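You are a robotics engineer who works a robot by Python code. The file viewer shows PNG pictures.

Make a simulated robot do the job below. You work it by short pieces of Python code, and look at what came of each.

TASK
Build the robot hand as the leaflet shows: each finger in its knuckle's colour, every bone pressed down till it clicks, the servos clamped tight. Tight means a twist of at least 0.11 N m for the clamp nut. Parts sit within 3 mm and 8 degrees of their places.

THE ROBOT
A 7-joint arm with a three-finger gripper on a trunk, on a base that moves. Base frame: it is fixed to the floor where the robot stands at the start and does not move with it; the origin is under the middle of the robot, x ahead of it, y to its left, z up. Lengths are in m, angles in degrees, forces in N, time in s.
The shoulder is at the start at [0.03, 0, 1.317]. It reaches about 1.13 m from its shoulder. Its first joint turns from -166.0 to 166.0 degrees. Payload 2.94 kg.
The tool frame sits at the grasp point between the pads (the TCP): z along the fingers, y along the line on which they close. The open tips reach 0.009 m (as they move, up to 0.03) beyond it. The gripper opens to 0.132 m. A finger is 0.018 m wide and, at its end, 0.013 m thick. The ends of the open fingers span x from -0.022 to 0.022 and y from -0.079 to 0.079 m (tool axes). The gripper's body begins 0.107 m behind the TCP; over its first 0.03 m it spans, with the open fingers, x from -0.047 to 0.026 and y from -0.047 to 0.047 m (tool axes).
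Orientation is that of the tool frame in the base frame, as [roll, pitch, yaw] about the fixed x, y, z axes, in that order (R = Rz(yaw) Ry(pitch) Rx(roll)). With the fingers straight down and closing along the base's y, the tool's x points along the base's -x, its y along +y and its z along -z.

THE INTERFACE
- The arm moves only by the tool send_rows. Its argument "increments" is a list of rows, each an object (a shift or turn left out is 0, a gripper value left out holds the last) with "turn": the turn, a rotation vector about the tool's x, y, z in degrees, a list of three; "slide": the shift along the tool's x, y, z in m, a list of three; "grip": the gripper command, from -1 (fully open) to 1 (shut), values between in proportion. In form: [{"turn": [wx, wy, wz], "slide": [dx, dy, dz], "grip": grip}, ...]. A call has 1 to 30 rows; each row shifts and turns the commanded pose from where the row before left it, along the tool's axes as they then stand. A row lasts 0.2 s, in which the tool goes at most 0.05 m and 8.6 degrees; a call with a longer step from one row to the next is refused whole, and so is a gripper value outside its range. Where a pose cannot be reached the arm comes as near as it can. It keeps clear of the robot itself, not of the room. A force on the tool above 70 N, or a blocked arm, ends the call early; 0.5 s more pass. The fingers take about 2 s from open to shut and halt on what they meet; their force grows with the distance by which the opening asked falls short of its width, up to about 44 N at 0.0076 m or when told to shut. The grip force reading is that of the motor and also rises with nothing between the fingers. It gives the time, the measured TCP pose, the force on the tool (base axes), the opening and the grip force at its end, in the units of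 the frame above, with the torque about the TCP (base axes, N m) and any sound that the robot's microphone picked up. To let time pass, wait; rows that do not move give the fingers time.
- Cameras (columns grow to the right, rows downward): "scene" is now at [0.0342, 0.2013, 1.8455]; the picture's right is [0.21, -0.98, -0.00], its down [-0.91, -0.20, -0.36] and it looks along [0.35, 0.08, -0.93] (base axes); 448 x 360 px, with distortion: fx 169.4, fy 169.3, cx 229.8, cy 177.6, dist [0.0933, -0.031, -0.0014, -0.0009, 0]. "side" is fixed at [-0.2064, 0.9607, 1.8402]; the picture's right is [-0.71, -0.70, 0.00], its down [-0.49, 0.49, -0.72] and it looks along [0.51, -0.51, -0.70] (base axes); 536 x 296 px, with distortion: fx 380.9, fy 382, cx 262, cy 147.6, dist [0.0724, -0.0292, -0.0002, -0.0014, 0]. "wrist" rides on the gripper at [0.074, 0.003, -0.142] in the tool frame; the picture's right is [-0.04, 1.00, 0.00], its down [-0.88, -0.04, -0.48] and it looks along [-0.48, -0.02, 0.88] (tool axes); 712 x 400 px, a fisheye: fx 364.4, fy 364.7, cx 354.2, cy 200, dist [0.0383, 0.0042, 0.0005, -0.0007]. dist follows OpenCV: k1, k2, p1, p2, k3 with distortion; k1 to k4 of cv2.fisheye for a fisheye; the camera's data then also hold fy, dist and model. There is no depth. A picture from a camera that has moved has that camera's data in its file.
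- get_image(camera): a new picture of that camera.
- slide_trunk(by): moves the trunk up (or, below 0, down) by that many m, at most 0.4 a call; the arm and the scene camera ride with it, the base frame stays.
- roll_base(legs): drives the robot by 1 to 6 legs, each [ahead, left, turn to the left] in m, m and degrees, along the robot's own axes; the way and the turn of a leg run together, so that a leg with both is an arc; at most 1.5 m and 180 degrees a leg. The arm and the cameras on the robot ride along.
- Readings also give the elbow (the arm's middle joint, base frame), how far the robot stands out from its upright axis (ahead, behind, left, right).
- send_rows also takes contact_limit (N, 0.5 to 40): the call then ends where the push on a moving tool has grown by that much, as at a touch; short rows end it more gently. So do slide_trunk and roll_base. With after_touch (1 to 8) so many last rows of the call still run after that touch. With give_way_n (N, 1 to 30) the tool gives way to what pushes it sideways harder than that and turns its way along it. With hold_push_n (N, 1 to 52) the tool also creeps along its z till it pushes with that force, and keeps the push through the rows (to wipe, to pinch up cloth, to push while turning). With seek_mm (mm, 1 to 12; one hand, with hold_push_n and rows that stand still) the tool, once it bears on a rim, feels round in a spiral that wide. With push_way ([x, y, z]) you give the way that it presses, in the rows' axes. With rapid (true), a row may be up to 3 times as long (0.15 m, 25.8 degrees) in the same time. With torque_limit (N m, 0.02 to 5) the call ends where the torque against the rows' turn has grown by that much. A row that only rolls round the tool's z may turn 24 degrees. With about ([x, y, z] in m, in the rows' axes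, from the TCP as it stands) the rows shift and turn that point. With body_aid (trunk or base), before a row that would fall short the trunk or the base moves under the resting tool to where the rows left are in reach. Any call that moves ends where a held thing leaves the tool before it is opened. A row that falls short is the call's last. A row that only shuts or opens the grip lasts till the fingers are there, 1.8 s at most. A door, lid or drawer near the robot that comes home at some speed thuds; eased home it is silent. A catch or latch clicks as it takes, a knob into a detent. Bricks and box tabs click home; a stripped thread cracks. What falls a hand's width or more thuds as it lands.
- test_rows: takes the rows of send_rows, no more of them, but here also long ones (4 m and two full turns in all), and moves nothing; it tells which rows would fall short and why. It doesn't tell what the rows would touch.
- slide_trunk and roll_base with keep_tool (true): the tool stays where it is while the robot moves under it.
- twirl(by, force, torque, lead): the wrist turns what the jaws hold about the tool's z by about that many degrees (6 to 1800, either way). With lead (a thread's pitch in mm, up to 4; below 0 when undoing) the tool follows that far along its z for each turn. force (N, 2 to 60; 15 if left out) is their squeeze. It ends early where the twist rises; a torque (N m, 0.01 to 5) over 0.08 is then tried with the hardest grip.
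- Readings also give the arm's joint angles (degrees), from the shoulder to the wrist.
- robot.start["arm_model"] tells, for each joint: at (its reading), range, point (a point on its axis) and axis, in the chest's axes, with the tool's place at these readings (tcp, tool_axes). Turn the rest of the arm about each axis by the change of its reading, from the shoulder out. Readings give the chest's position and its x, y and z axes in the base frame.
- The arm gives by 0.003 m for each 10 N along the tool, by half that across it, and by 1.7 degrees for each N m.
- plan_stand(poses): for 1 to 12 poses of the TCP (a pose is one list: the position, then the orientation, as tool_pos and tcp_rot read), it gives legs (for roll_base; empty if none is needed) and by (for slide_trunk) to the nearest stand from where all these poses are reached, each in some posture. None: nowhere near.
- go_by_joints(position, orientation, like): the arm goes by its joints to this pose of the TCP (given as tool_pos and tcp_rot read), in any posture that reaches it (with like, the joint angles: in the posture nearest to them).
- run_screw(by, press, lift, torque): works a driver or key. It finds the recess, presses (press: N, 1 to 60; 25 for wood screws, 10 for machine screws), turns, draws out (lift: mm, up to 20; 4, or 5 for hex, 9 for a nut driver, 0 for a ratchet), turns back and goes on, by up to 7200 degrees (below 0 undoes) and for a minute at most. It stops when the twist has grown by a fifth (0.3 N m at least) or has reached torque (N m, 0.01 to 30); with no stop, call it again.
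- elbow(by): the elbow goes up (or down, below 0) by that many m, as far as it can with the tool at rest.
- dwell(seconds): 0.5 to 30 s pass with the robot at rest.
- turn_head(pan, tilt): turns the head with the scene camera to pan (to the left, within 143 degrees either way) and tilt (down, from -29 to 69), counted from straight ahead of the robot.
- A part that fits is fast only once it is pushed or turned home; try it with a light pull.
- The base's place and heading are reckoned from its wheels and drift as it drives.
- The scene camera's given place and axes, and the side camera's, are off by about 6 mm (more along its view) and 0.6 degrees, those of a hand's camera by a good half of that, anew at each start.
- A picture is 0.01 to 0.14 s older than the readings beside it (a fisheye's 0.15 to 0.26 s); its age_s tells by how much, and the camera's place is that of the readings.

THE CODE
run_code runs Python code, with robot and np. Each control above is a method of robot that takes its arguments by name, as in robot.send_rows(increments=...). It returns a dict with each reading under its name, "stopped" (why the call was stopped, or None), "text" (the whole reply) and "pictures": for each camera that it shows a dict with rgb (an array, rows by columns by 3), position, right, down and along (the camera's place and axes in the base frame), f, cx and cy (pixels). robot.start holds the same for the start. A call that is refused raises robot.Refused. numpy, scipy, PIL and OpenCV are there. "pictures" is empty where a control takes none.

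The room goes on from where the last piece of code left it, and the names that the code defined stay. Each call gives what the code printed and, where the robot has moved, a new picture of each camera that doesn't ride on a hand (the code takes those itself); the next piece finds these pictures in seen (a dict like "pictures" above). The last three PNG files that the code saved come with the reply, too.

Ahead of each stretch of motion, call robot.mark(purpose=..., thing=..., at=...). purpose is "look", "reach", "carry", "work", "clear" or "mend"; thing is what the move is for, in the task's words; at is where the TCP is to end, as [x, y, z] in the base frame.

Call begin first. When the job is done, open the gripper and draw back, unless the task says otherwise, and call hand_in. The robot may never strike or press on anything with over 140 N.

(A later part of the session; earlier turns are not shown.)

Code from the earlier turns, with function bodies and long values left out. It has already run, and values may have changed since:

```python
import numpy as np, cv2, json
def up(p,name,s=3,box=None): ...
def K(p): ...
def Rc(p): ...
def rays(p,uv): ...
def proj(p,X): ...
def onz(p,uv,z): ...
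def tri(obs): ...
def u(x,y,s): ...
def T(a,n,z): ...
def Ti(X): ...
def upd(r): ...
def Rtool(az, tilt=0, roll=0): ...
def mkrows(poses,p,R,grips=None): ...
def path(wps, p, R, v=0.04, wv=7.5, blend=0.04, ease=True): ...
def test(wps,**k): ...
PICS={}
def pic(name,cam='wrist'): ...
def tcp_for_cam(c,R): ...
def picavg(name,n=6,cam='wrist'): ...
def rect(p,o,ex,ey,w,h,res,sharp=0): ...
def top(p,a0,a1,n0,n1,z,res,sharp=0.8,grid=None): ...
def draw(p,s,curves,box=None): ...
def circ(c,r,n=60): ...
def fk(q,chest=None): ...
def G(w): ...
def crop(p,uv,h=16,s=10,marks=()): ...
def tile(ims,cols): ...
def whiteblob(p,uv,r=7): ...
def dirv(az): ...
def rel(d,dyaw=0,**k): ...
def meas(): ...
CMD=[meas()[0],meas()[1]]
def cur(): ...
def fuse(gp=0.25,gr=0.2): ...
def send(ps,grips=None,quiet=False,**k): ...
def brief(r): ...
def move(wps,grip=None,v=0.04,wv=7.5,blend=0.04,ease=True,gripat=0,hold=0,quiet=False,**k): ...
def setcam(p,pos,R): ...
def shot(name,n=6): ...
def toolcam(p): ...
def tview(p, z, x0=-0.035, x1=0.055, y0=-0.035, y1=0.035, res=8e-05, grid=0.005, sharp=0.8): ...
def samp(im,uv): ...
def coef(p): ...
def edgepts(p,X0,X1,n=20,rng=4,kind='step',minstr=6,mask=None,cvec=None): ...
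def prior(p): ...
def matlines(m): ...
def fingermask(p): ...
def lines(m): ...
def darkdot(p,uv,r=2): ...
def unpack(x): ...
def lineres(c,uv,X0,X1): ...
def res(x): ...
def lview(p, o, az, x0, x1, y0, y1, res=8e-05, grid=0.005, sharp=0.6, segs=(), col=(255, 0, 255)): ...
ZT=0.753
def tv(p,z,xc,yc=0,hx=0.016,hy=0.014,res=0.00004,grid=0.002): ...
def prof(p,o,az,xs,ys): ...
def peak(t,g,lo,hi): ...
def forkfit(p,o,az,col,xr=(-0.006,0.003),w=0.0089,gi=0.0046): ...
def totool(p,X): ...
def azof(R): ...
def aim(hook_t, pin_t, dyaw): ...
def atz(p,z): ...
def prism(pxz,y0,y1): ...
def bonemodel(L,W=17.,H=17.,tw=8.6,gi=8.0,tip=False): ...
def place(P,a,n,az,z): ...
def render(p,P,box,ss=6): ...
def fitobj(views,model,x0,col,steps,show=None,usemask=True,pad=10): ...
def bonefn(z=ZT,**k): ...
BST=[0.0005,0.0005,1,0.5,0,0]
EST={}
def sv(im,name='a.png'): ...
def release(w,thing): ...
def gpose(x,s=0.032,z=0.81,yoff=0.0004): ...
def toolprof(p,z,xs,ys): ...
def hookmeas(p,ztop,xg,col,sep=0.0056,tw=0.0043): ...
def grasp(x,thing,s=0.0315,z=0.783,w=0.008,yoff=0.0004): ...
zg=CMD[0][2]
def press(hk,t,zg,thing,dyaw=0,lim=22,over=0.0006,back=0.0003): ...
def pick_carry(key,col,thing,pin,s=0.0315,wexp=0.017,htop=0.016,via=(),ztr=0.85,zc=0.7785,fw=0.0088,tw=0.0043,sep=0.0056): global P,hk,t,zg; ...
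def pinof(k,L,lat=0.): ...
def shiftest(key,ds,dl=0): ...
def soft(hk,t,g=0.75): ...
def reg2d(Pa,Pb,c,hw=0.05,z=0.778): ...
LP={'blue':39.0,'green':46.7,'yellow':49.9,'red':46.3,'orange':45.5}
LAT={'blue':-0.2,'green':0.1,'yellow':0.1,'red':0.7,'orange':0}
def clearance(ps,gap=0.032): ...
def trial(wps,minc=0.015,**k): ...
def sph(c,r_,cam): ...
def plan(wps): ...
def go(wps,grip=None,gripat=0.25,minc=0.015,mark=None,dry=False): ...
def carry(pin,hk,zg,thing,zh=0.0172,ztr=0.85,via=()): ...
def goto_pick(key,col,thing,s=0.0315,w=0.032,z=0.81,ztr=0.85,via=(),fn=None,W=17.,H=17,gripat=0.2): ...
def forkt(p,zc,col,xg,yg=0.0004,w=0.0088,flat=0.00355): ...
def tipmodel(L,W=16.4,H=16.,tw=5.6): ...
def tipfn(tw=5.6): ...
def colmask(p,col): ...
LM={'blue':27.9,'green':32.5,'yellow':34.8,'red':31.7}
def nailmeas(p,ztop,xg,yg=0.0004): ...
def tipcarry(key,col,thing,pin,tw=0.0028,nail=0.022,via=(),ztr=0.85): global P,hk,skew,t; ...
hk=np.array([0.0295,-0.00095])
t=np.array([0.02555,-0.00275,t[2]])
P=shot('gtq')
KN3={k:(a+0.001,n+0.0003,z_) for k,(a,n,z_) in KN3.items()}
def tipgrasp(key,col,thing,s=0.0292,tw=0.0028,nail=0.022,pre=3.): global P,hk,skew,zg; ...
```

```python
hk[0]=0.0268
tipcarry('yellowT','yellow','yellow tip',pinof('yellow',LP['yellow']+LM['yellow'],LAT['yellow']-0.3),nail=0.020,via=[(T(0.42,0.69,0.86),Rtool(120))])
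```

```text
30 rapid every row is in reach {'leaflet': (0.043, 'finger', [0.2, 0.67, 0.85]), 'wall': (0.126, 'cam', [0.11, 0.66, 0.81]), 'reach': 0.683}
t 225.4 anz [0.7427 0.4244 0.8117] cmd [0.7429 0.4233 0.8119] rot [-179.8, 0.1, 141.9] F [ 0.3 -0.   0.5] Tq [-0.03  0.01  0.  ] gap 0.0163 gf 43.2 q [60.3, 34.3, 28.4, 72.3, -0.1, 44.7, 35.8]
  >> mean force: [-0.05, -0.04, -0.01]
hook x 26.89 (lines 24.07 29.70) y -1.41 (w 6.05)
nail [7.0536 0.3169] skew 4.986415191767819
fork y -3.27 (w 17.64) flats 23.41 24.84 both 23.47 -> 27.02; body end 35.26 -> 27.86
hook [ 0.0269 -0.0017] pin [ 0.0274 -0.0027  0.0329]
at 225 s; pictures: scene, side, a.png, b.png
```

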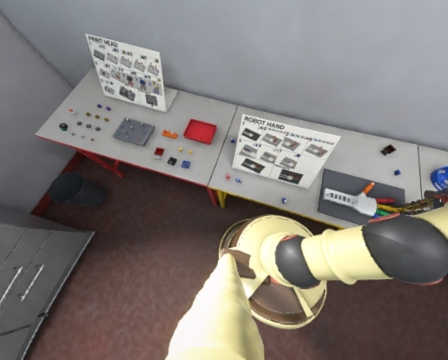

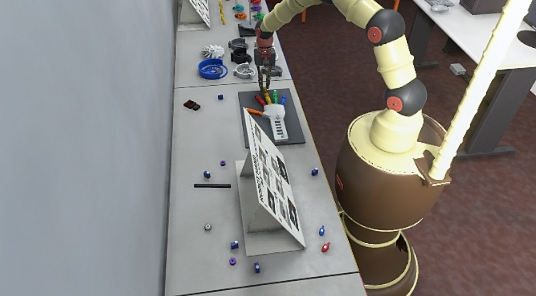

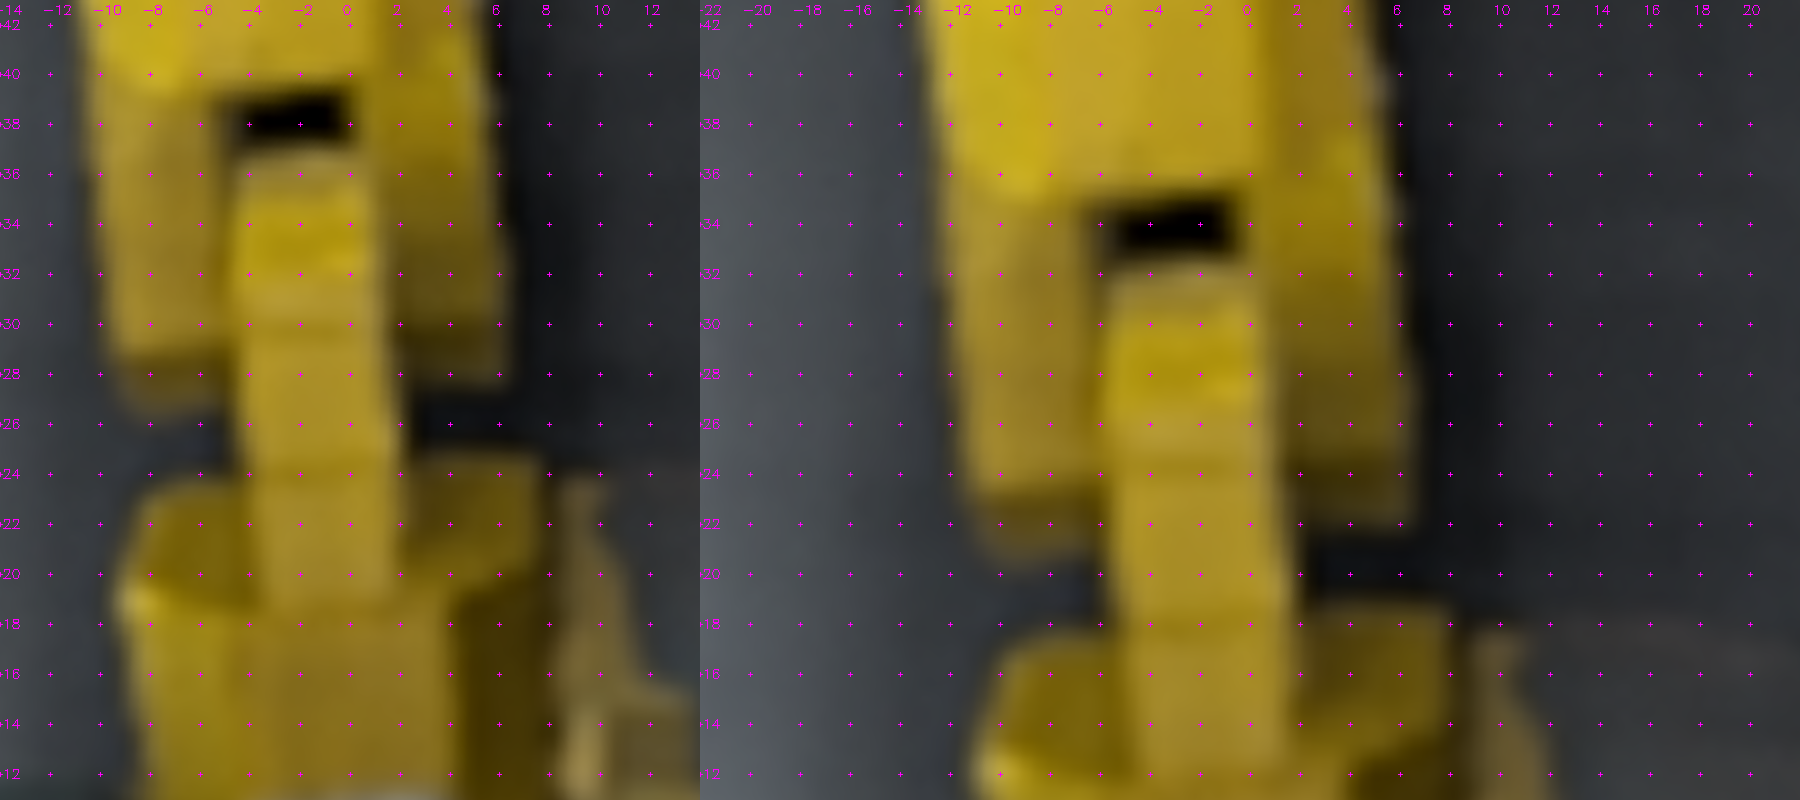

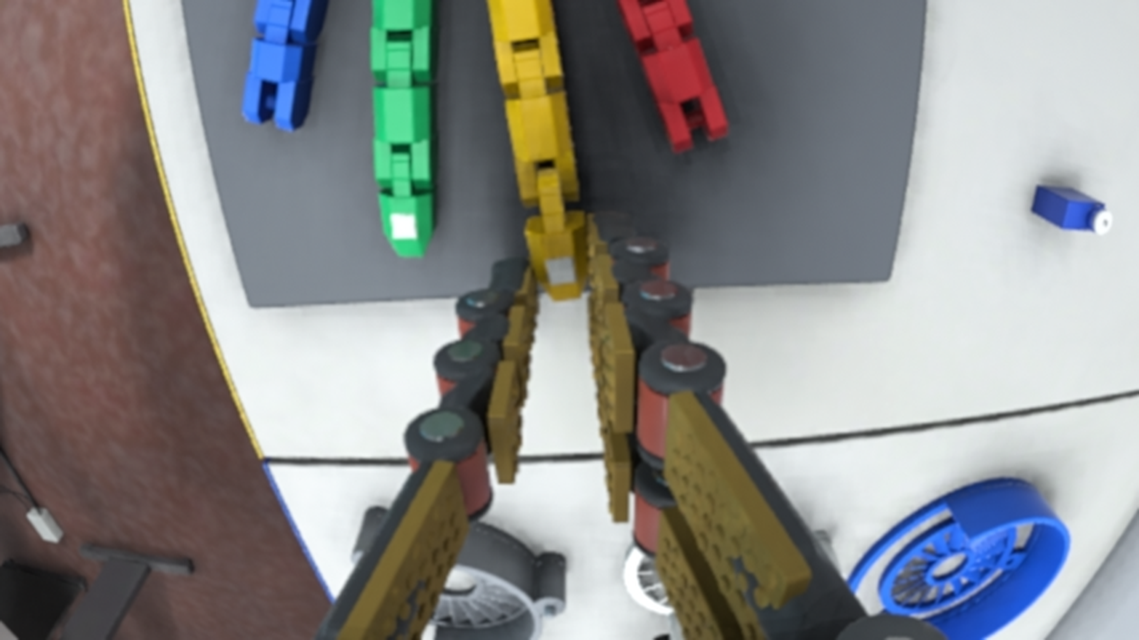

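```python
hk=np.array([0.0269,-0.00148]);t=np.array([0.02775,-0.0027,t[2]])
r=press(hk,soft(hk,t,0.75),zg,'yellow tip',back=0.0001,dyaw=0.7)
P=shot('ytq');sv(tile([tview(P,zg-ZT-0.016),tv(P,zg-ZT-0.016,0.028)],2))
```

```text
t 227.6 anz [0.7427 0.4234 0.7945] cmd [0.7423 0.4227 0.7942] rot [-179.9, 0.3, 142.4] F [2.8 0.4 2.7] Tq [ 0.11 -0.05  0.05] gap 0.0163 gf 42.8 q [60.4, 35.5, 28.9, 71.8, 0.0, 43.3, 35.0]
  >> mean force: [1.68, -1.81, 2.05]
  >> heard: snap
at 228 s; pictures: scene, side, a.png
```

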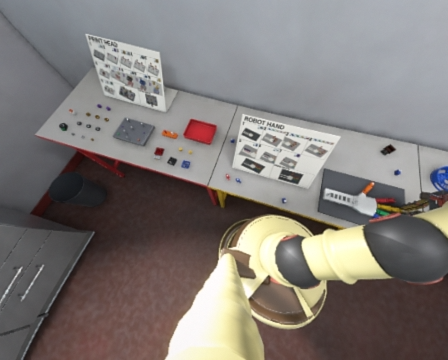

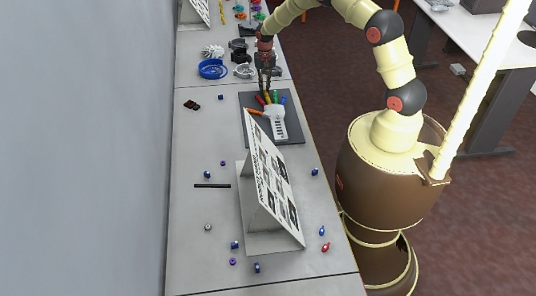

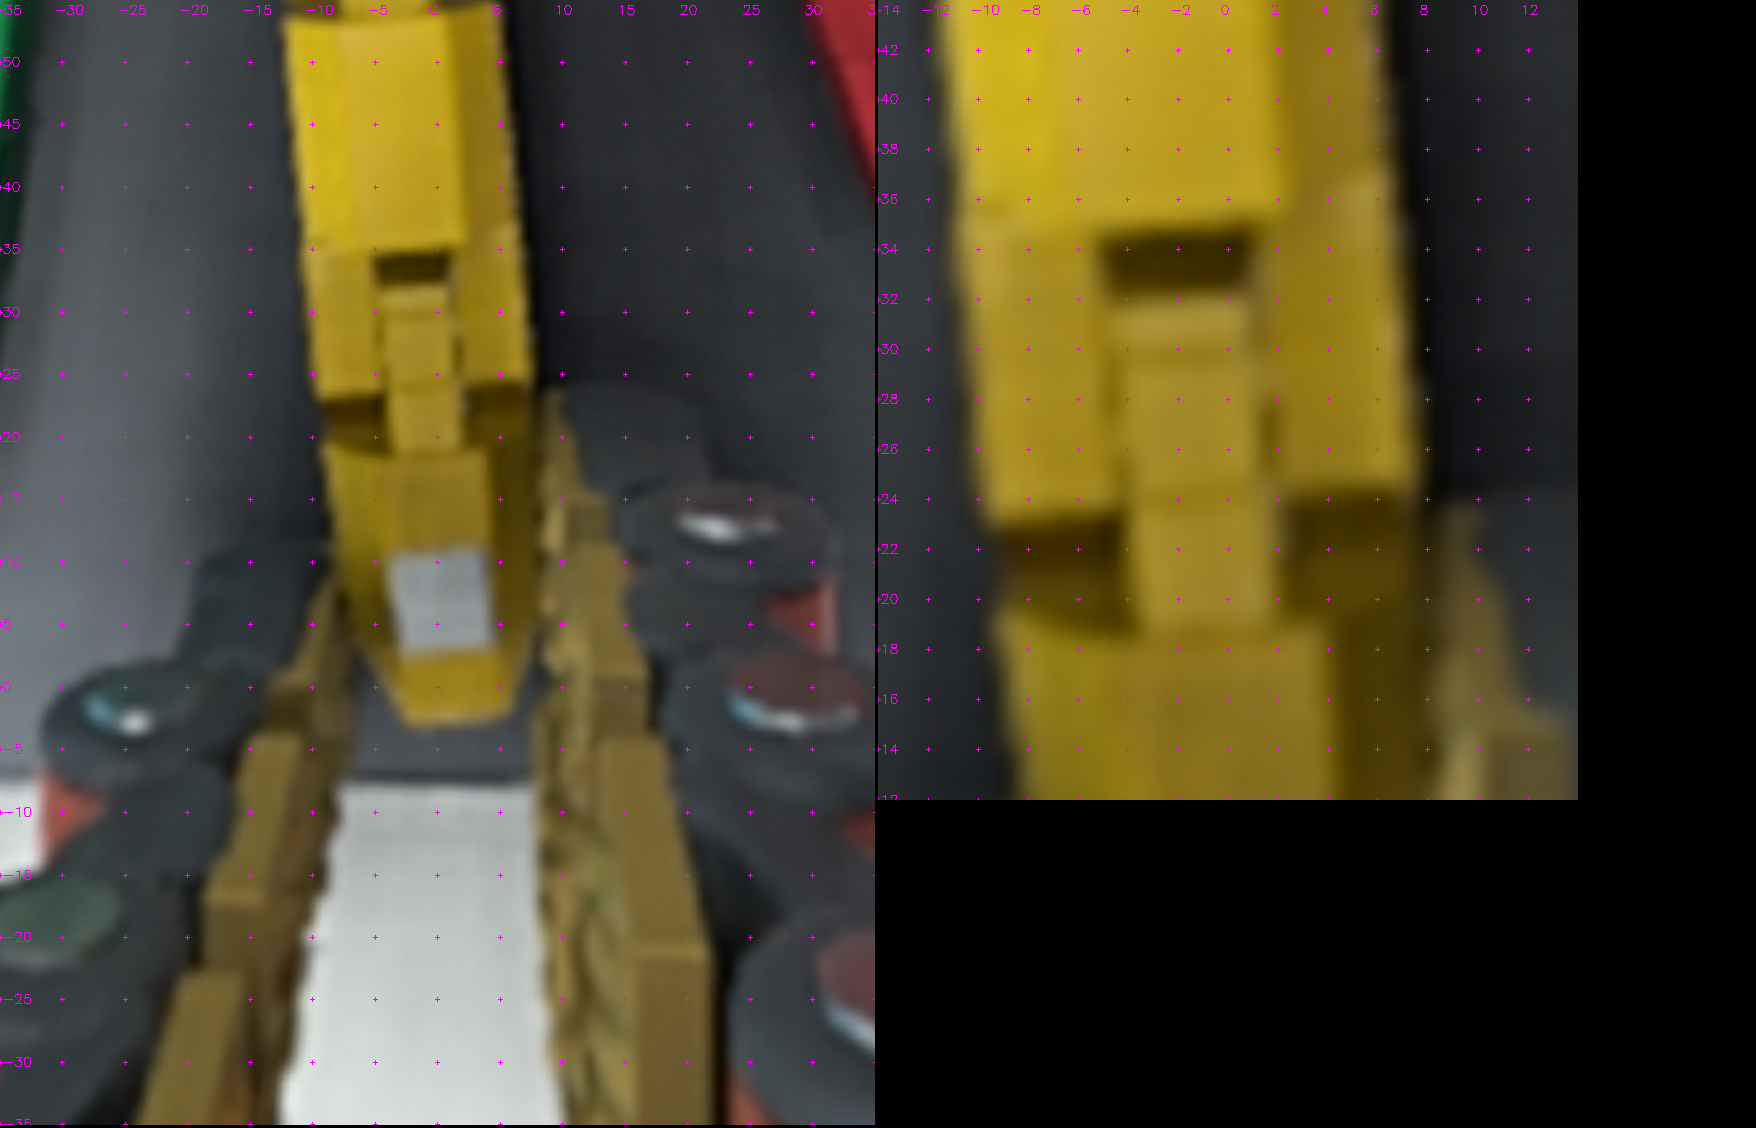

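```python
EST['redT']=np.array([-0.110,0.337,128.8,30,16.4,16])
r=release(0.023,'yellow tip')
x=goto_pick('redT','red','red tip',s=0.028,fn=tipfn(5.6),W=16.4,H=16,via=[(T(0.55,0.42,0.92),Rtool(30)),(T(0.2,0.41,0.94),Rtool(78)),(T(-0.02,0.38,0.91),Rtool(110))])
```

```text
29  every row is in reach {'leaflet': (0.027, 'finger', [-0.13, 0.36, 0.81]), 'wall': (0.399, 'finger', [0.74, 0.42, 0.81]), 'reach': 0.667}
t 235.1 anz [-0.128   0.3604  0.8103] cmd [-0.1274  0.3594  0.8101] rot [-180.0, 0.0, -88.5] F [-0.6  0.2  0.6] Tq [ 0.   -0.02 -0.02] gap 0.0319 gf 0.1 q [-40.0, 7.2, 41.9, 104.4, 0.1, 26.2, 6.3]
  >> mean force: [-0.27, 0.21, 0.0]
fit [ -0.1051   0.3394 129.059   29.9142  16.4     16.    ] 0.07 was [ -0.11    0.337 128.8    30.     16.4    16.   ]
at 235 s; pictures: scene, side, b.png, a.png
```

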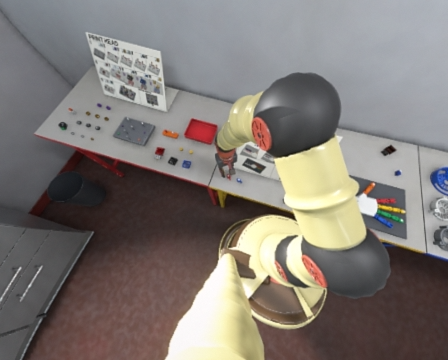

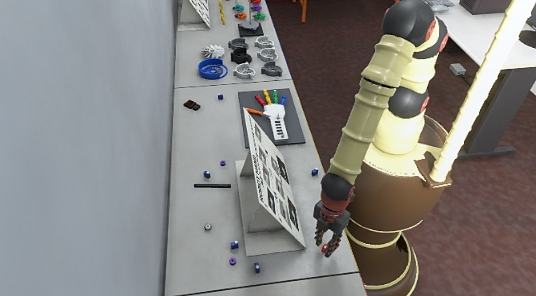

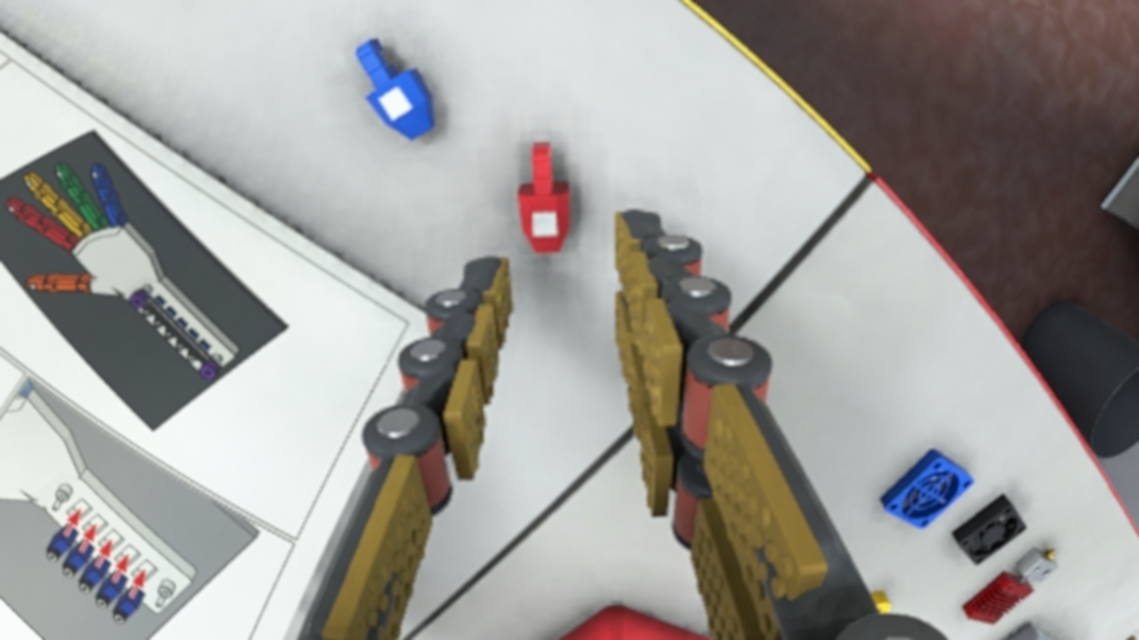

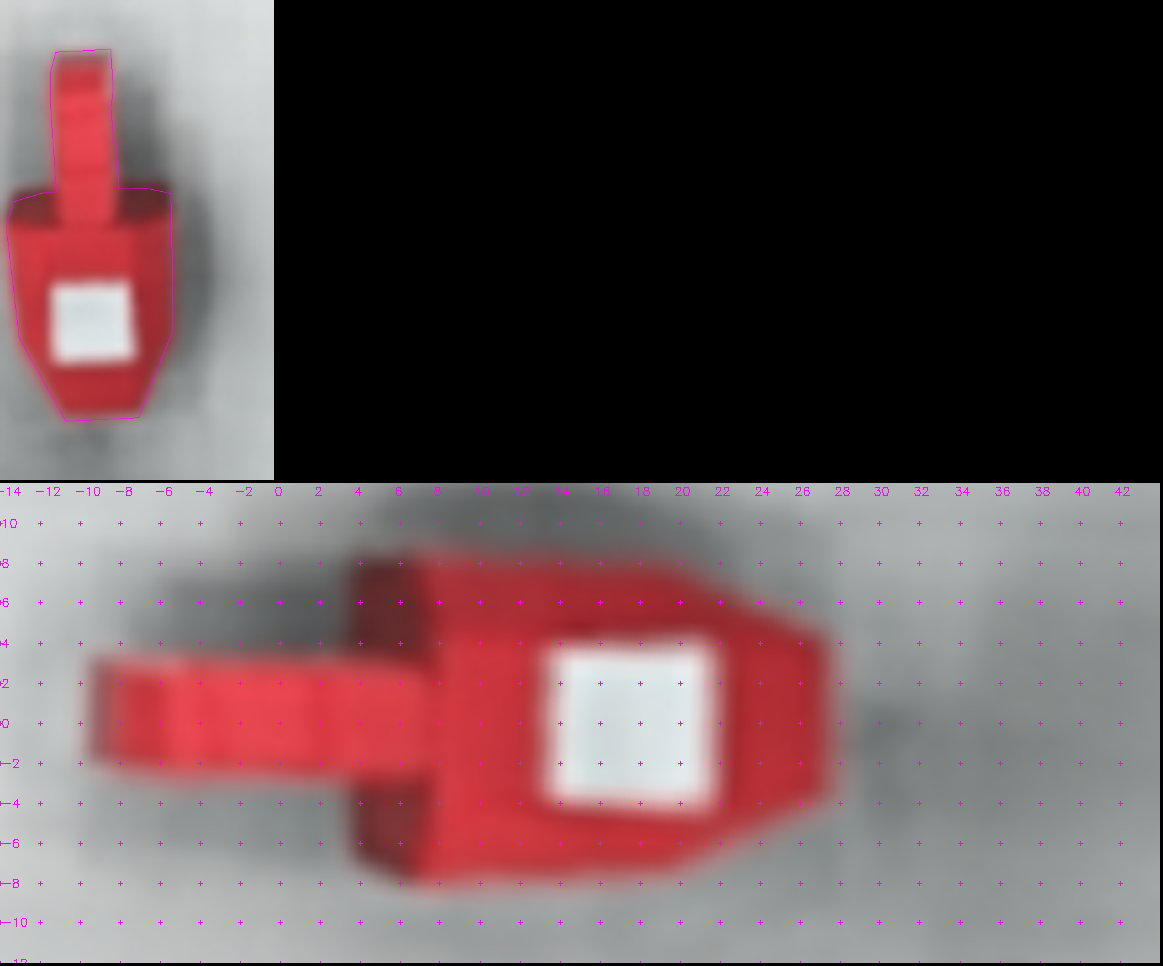

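```python
x,e,ims=fitobj([PICS['redTh']],tipfn(5.6),[-0.044,0.340,155,27,16.4,16],'blue',BST);print('blueT',x,e);EST['blueT']=x
sv(lview(PICS['redTh'],T(x[0],x[1],0.766),x[2],-0.014,0.034,-0.012,0.012,res=0.00005,grid=0.002),'d.png')
shiftest('redT',-0.0004,0.0002)
if tipgrasp('redT','red','red tip',s=0.0287,nail=0.018):
    tipcarry('redT','red','red tip',pinof('red',LP['red']+LM['red'],LAT['red']),nail=0.018,via=[(T(-0.02,0.38,0.91),Rtool(108)),(T(0.2,0.41,0.94),Rtool(80)),(T(0.55,0.45,0.92),Rtool(38))])
```

```text
blueT [ -0.041    0.3414 155.9365  27.6336  16.4     16.    ] 0.07830010809646648
t 237.7 anz [-0.122   0.3634  0.7831] cmd [-0.1224  0.3621  0.783 ] rot [180.0, -0.2, -91.1] F [-0.2 -0.  -0.5] Tq [-0.01  0.03 -0.01] gap 0.0159 gf 37.4 q [-39.2, 9.6, 43.5, 103.4, 0.1, 23.4, 8.0]
  >> mean force: [-0.15, -0.06, -0.06]
hook x 28.31 (lines 25.48 31.12) y -0.36 (w 5.80)
nail [10.4792  0.3012] 0.008199999999999985 0.007900000000000022 skew 2.120585688168846
29  every row is in reach {'leaflet': (0.022, 'finger', [-0.12, 0.36, 0.8]), 'wall': (0.347, 'hand', [0.73, 0.48, 0.81]), 'reach': 0.693}
t 244.4 anz [0.7259 0.4767 0.8108] cmd [0.726  0.4759 0.8117] rot [179.8, -0.1, 159.9] F [ 0.1 -0.2 -0.7] Tq [0.06 0.04 0.  ] gap 0.0159 gf 38.1 q [56.1, 37.0, 27.0, 69.1, 0.3, 46.6, 21.5]
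  >> mean force: [0.17, -0.11, -0.04]
hook x 28.25 (lines 25.41 31.07) y -0.43 (w 5.91)
nail [10.4581  0.2764] skew 2.2632464465255877
fork y -1.43 (w 17.73) flats 25.54 26.01 both 25.72 -> 29.27; body end 36.85 -> 29.45
hook [ 0.0282 -0.0004] pin [ 0.0294 -0.0012  0.0327]
at 244 s; pictures: scene, side, c.png, a.png, b.png
```

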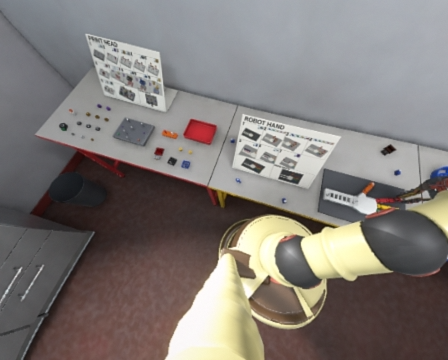

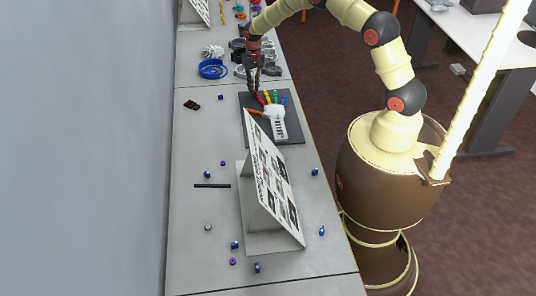

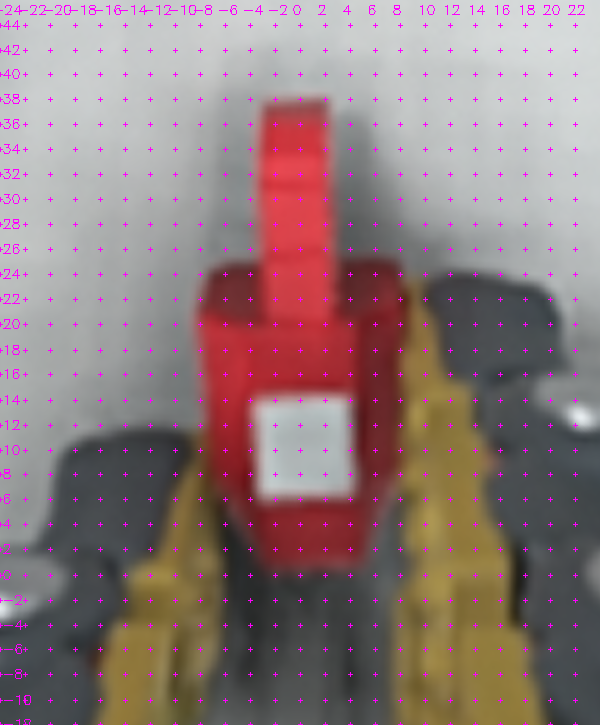

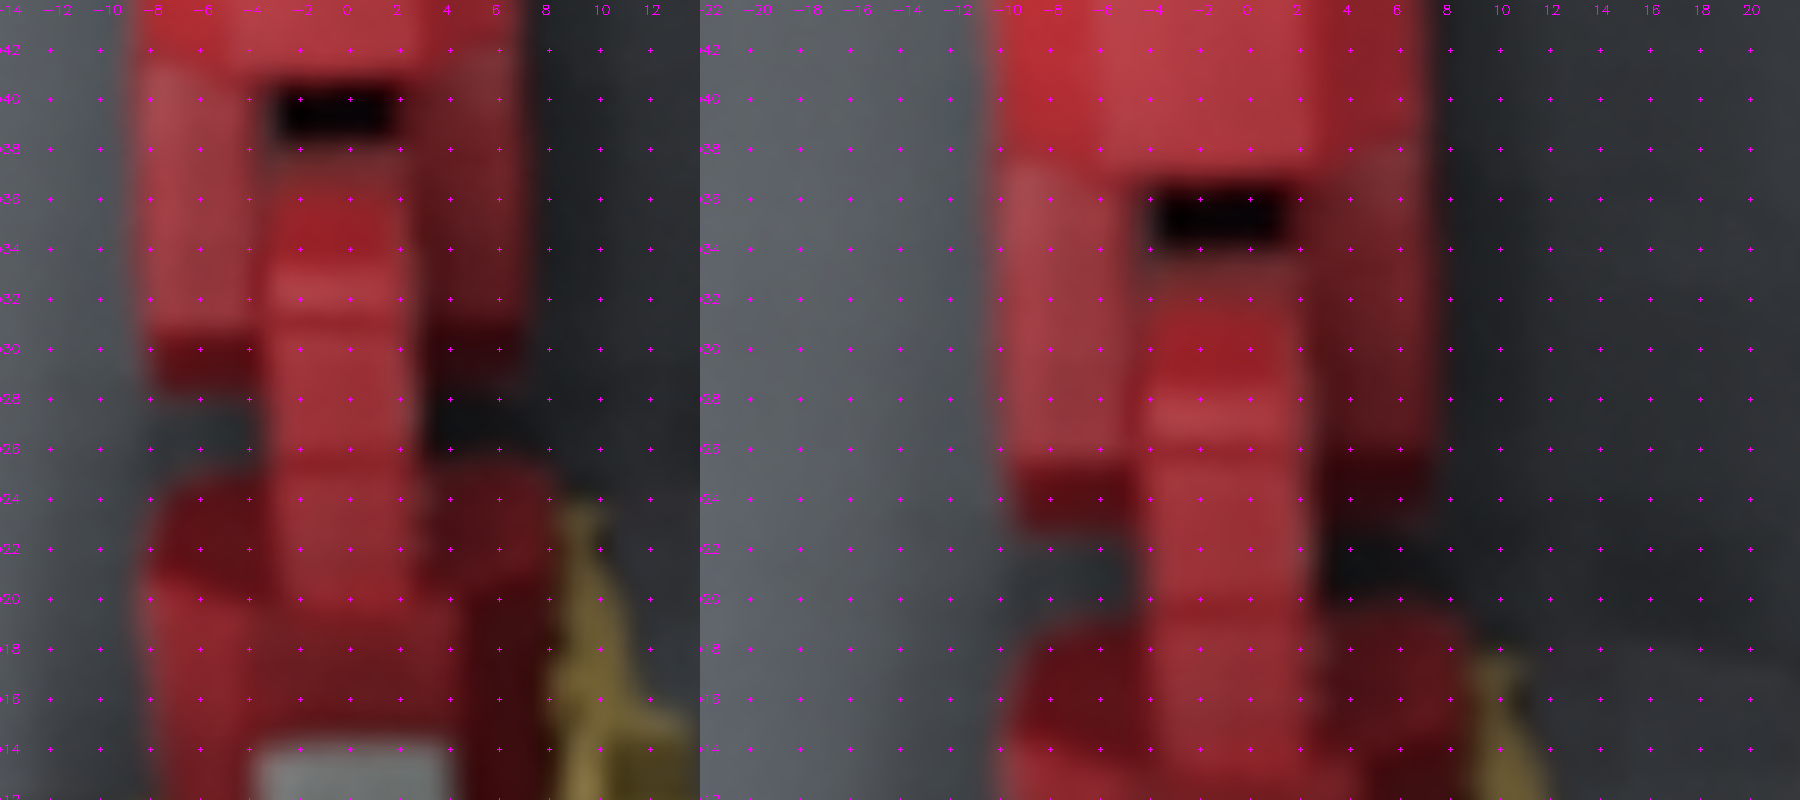

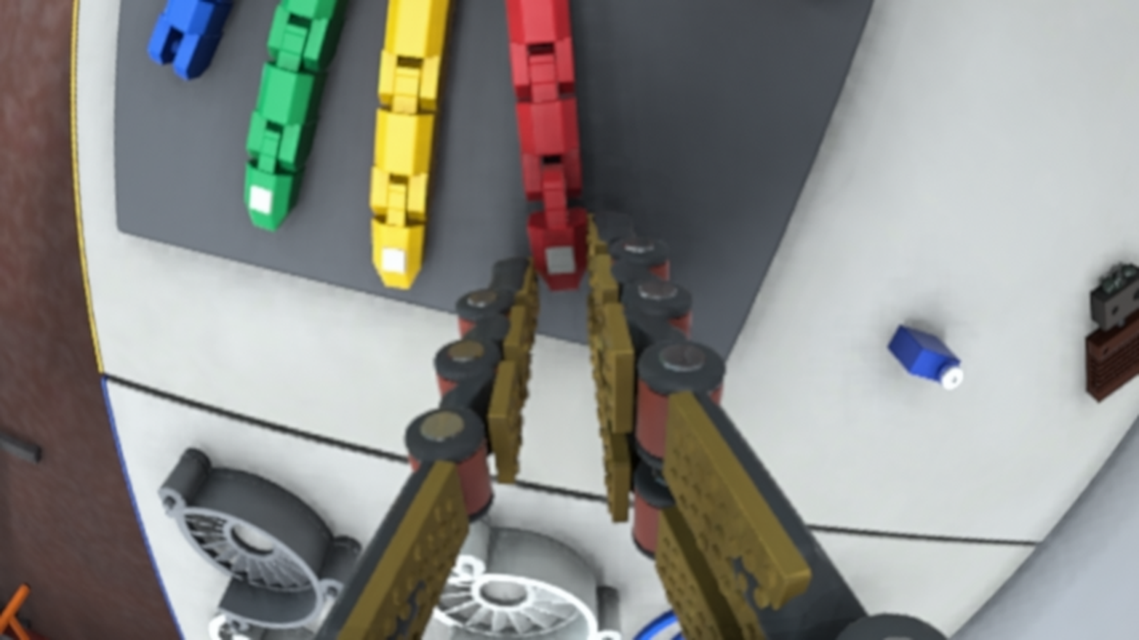

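```python
r=press(hk,soft(hk,t,0.7),zg,'red tip',back=0.0002)
P=shot('rtq');sv(tview(P,zg-ZT-0.016,res=0.00012),'c.png')
if 'snap' in r['text'] and not r['stopped']:
    r=release(0.023,'red tip')
    x=goto_pick('blueT','blue','blue tip',s=0.027,fn=tipfn(5.6),W=16.4,H=16,via=[(T(0.55,0.45,0.92),Rtool(50)),(T(0.2,0.41,0.94),Rtool(105)),(T(0.02,0.38,0.91),Rtool(137))])
```

```text
t 246.5 anz [0.7262 0.4761 0.7961] cmd [0.7256 0.4751 0.7942] rot [-180.0, 0.0, 160.1] F [ 2.7 -0.2  2.4] Tq [-0.08 -0.01  0.07] gap 0.0159 gf 38.0 q [56.1, 38.1, 27.4, 68.7, 0.2, 45.5, 21.6]
  >> mean force: [0.88, -1.79, 2.82]
  >> heard: snap
27  every row is in reach {'leaflet': (0.026, 'finger', [-0.07, 0.35, 0.81]), 'wall': (0.347, 'hand', [0.73, 0.48, 0.81]), 'reach': 0.686}
t 253.8 anz [-0.0656  0.3507  0.811 ] cmd [-0.0655  0.3522  0.8103] rot [-179.9, -0.3, -60.9] F [-0.   0.2 -0.2] Tq [ 0.02  0.01 -0.01] gap 0.0318 gf 0.1 q [-34.8, 1.7, 44.2, 110.9, -0.3, 23.1, -26.0]
  >> mean force: [0.28, -0.14, -0.08]
fit [ -0.0437   0.3425 153.7341  26.3871  16.4     16.    ] 0.051 was [ -0.041    0.3414 155.9365  27.6336  16.4     16.    ]
at 254 s; pictures: scene, side, c.png, b.png, a.png
```

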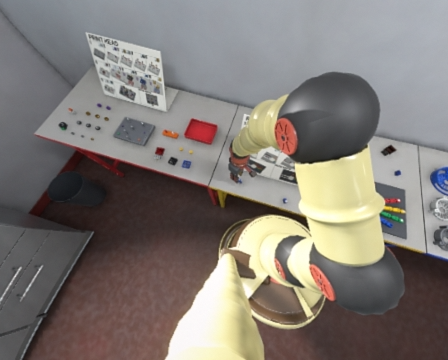

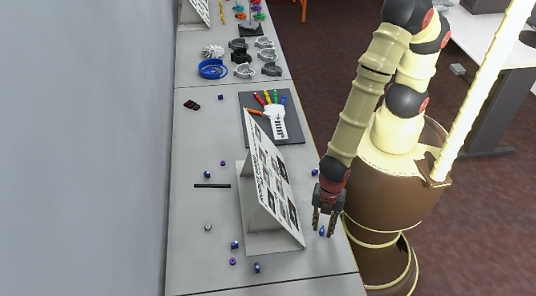

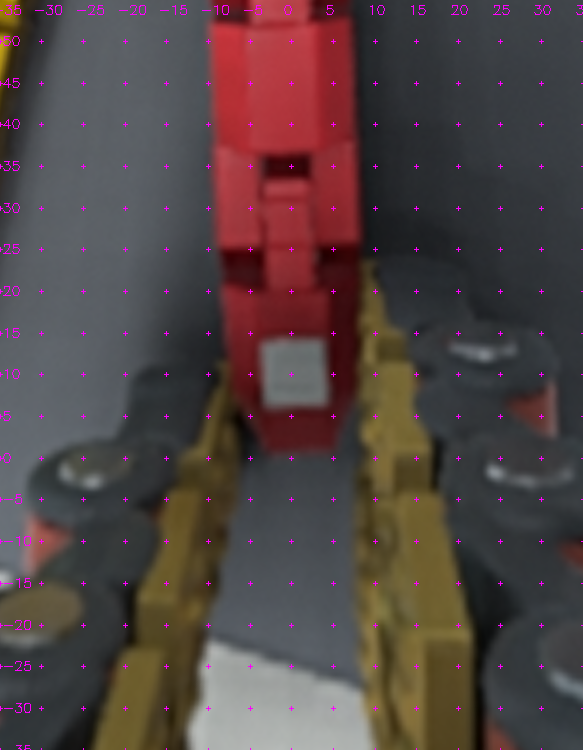

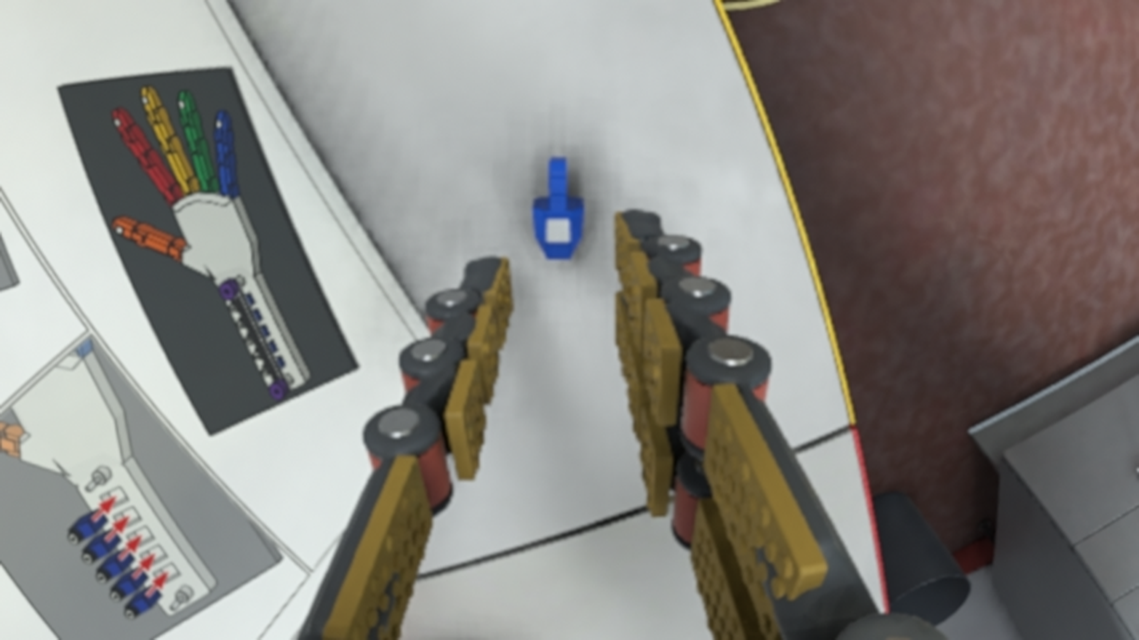

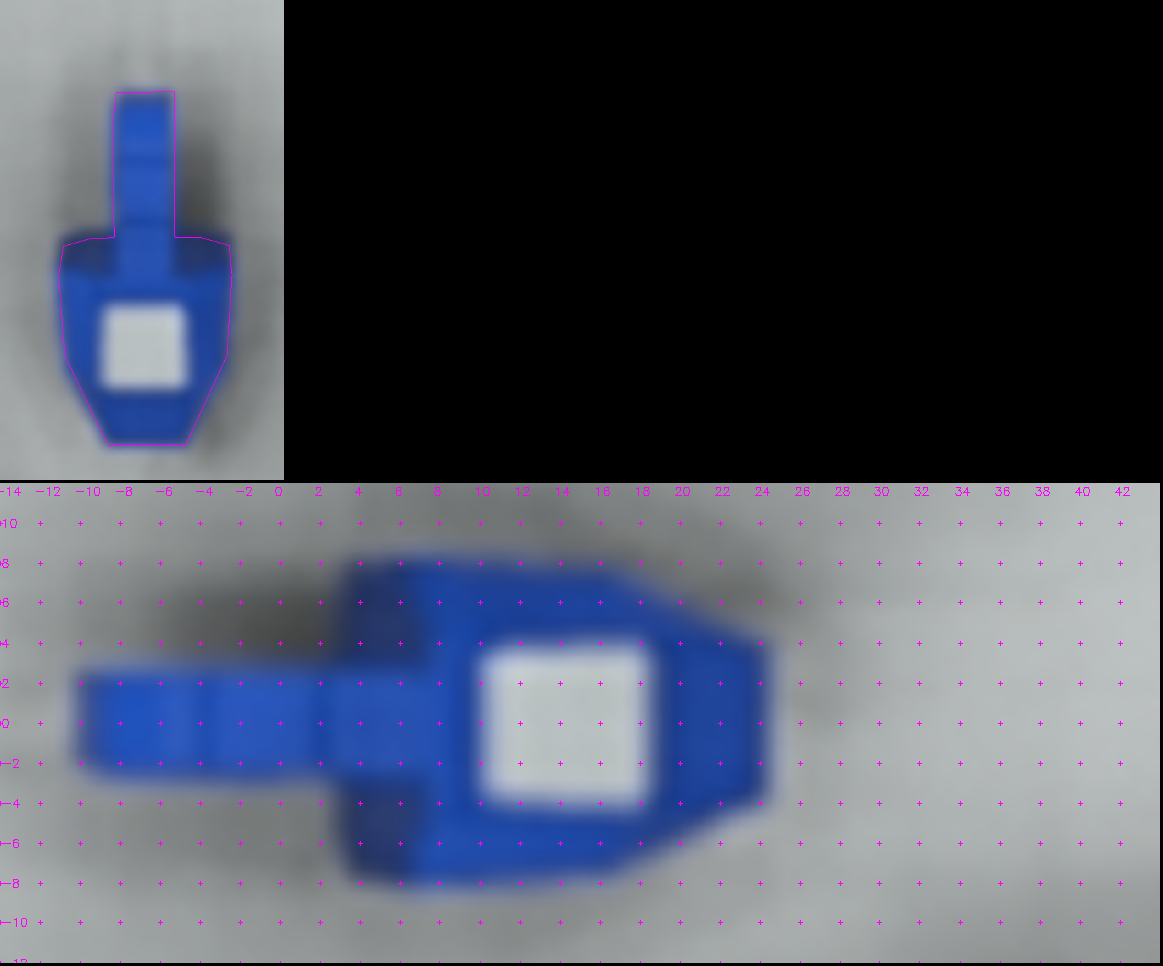

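```python
shiftest('blueT',-0.0008,-0.0001)
x=EST['blueT'].copy();x[2]-=5
r=grasp(x,'blue tip',s=0.0272,w=0.006,yoff=-0.0013)
P=shot('blueTg');zg=CMD[0][2];hk=hookmeas(P,zg-ZT-0.016,0.0272,'blue',tw=0.0028);nl,lx,ly=nailmeas(P,zg-ZT-0.0165,hk[0]-0.015)
skew=np.degrees(np.arctan2(nl[1]-hk[1],hk[0]-nl[0]));print('nail',nl*1e3,lx,ly,'skew',skew)
sv(tview(P,zg-ZT-0.016,-0.012,0.046,-0.024,0.024,res=0.00008,grid=0.002),'c.png')
if (not r['stopped']) and 0.015<r['finger_gap']<0.017 and 2.5<skew<7 and hk[0]>0.026:
    tipcarry('blueT','blue','blue tip',pinof('blue',LP['blue']+LM['blue'],LAT['blue']),nail=0.015,via=[(T(0.02,0.38,0.91),Rtool(130)),(T(0.2,0.41,0.94),Rtool(92)),(T(0.55,0.38,0.92),Rtool(12))])
```

```text
t 256.8 anz [-0.0675  0.3552  0.7826] cmd [-0.067   0.3552  0.7829] rot [-180.0, 0.1, -68.5] F [0. 0. 0.] Tq [-0.01 -0.04  0.01] gap 0.0157 gf 37.9 q [-34.4, 4.9, 46.0, 108.9, 0.3, 19.8, -19.5]
  >> mean force: [0.09, 0.1, 0.1]
hook x 27.45 (lines 24.63 30.30) y -1.02 (w 5.74)
nail [12.3548 -0.0166] 0.008300000000000021 0.007900000000000022 skew 3.816896779369326
30  every row is in reach {'leaflet': (0.022, 'finger', [-0.07, 0.36, 0.8]), 'wall': (0.411, 'hand', [0.2, 0.41, 0.94]), 'reach': 0.593}
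t 263.8 anz [0.7056 0.3251 0.8113] cmd [0.7068 0.3255 0.8118] rot [-179.7, 0.0, 118.4] F [ 0.9 -0.6 -0.4] Tq [ 0.03 -0.   -0.05] gap 0.0151 gf 37.3 q [66.3, 23.7, 33.8, 85.0, 0.0, 37.5, 53.2]
  >> mean force: [-0.18, 0.05, -0.15]
hook x 27.36 (lines 24.59 30.10) y -1.19 (w 5.87)
nail [12.4699 -0.1981] skew 3.818628647283315
fork y -1.11 (w 17.73) flats 24.11 25.25 both 24.36 -> 27.91; body end 35.46 -> 28.06
hook [ 0.0274 -0.001 ] pin [ 0.028  -0.0008  0.0328]
at 264 s; pictures: scene, side, c.png, a.png, b.png
```

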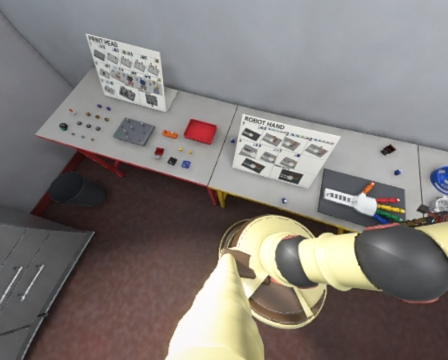

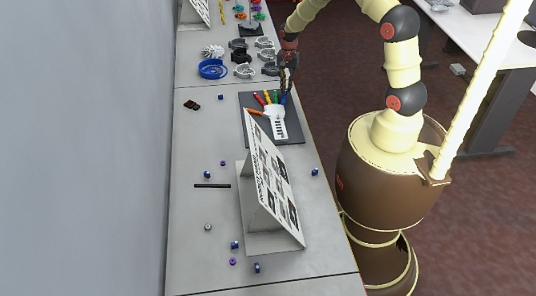

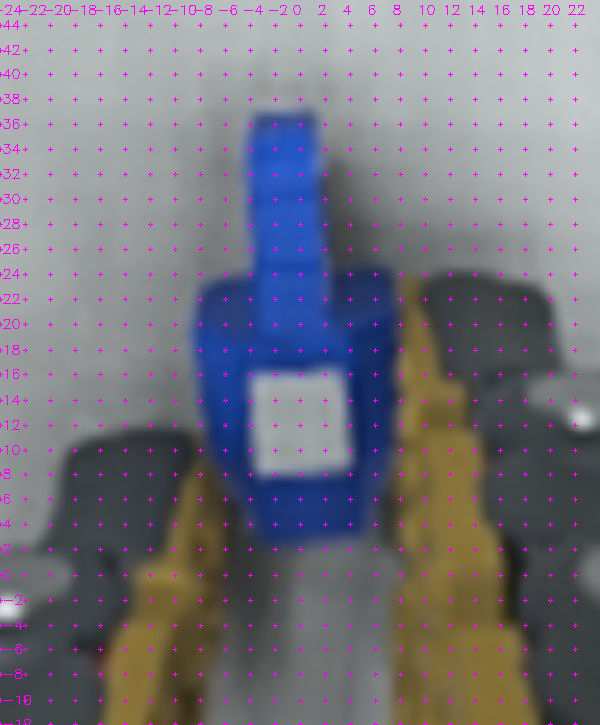

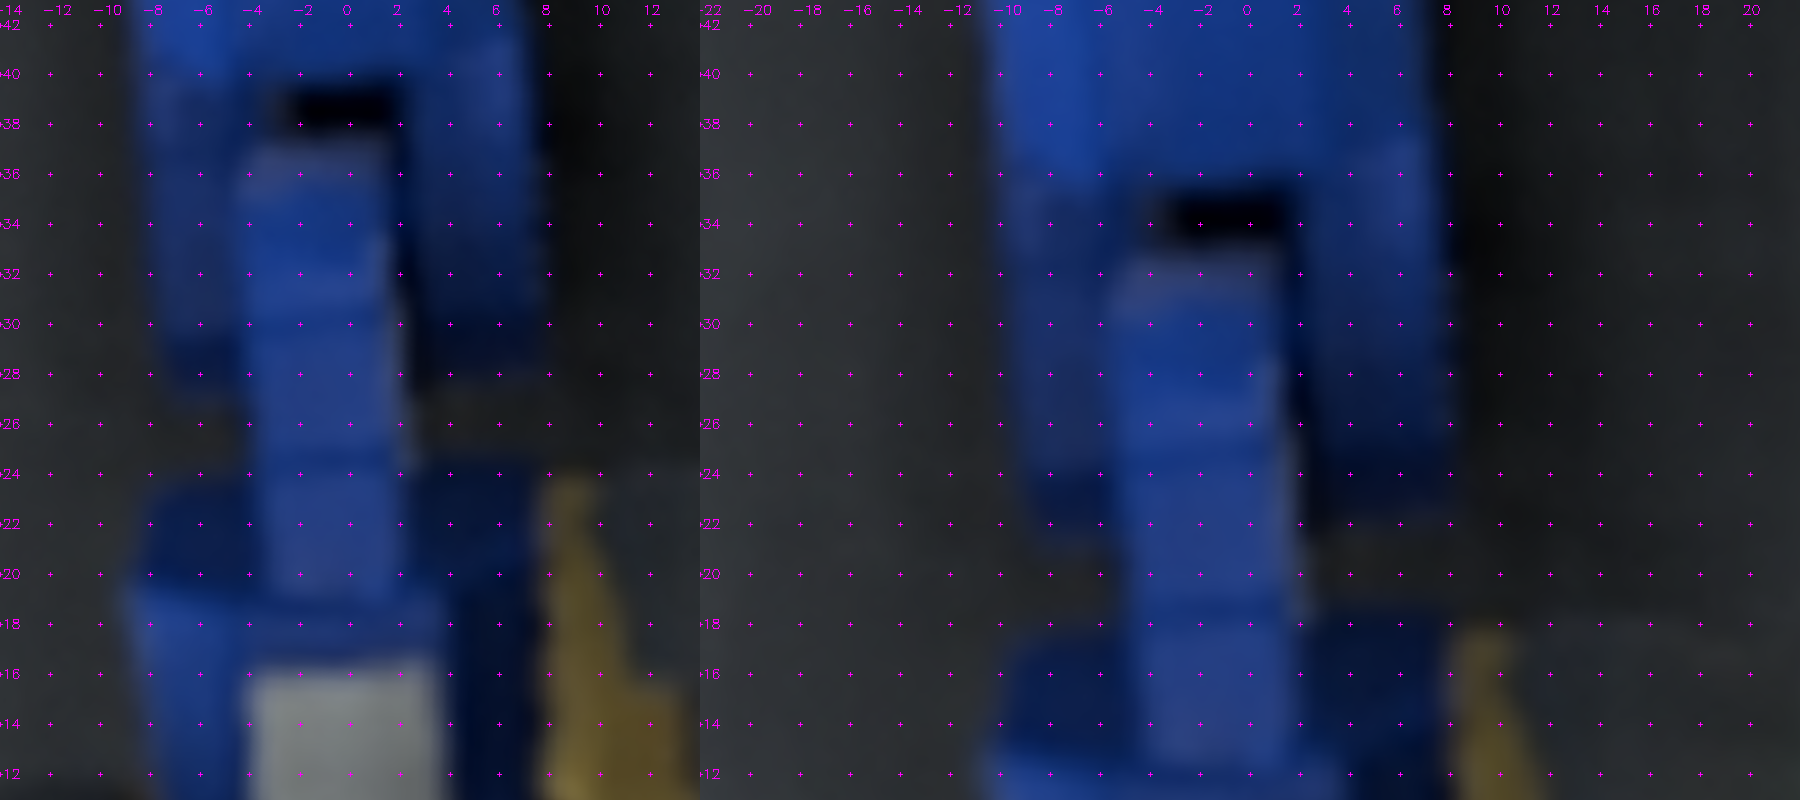

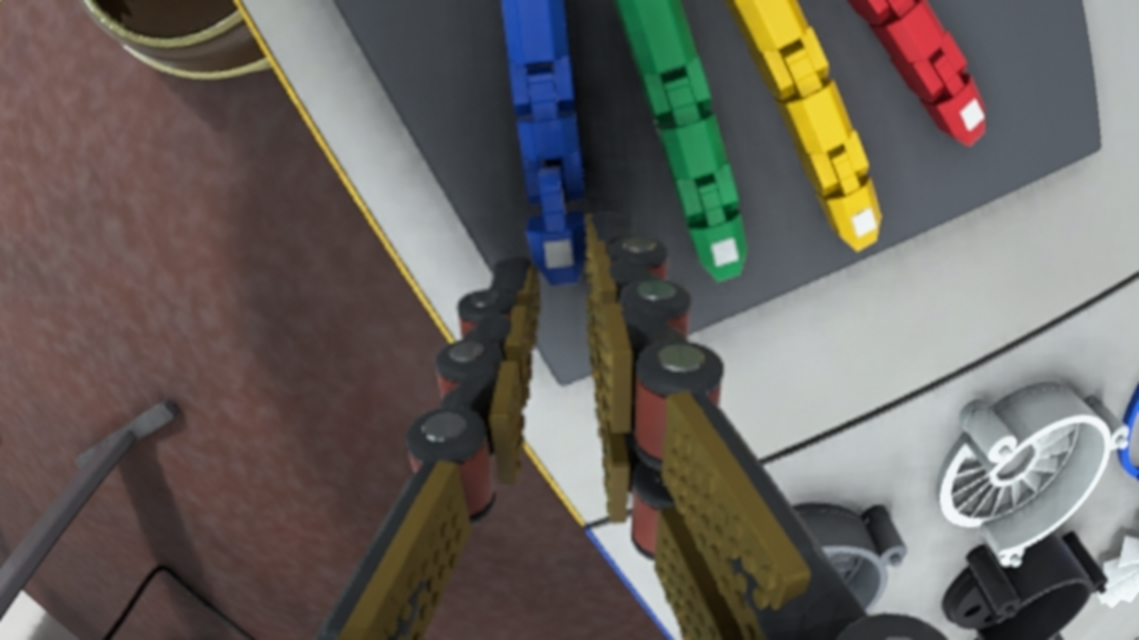

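```python
hk[1]=-0.00115
r=press(hk,soft(hk,np.array([0.0281,-0.0008,t[2]]),0.7),zg,'blue tip',back=0.0002)
P=shot('btq');sv(tile([tview(P,zg-ZT-0.016),tv(P,zg-ZT-0.016,0.028)],2));up(P,'b.png',1.6)
```

```text
t 266.0 anz [0.7074 0.3271 0.7943] cmd [0.7066 0.3259 0.7941] rot [-179.8, 0.1, 118.4] F [ 2.  -0.4  3.5] Tq [ 0.02  0.04 -0.04] gap 0.0151 gf 37.4 q [66.2, 25.2, 34.4, 84.3, 0.0, 35.9, 53.4]
  >> mean force: [2.23, -0.26, 3.3]
  >> heard: snap
at 266 s; pictures: scene, side, a.png, b.png
```

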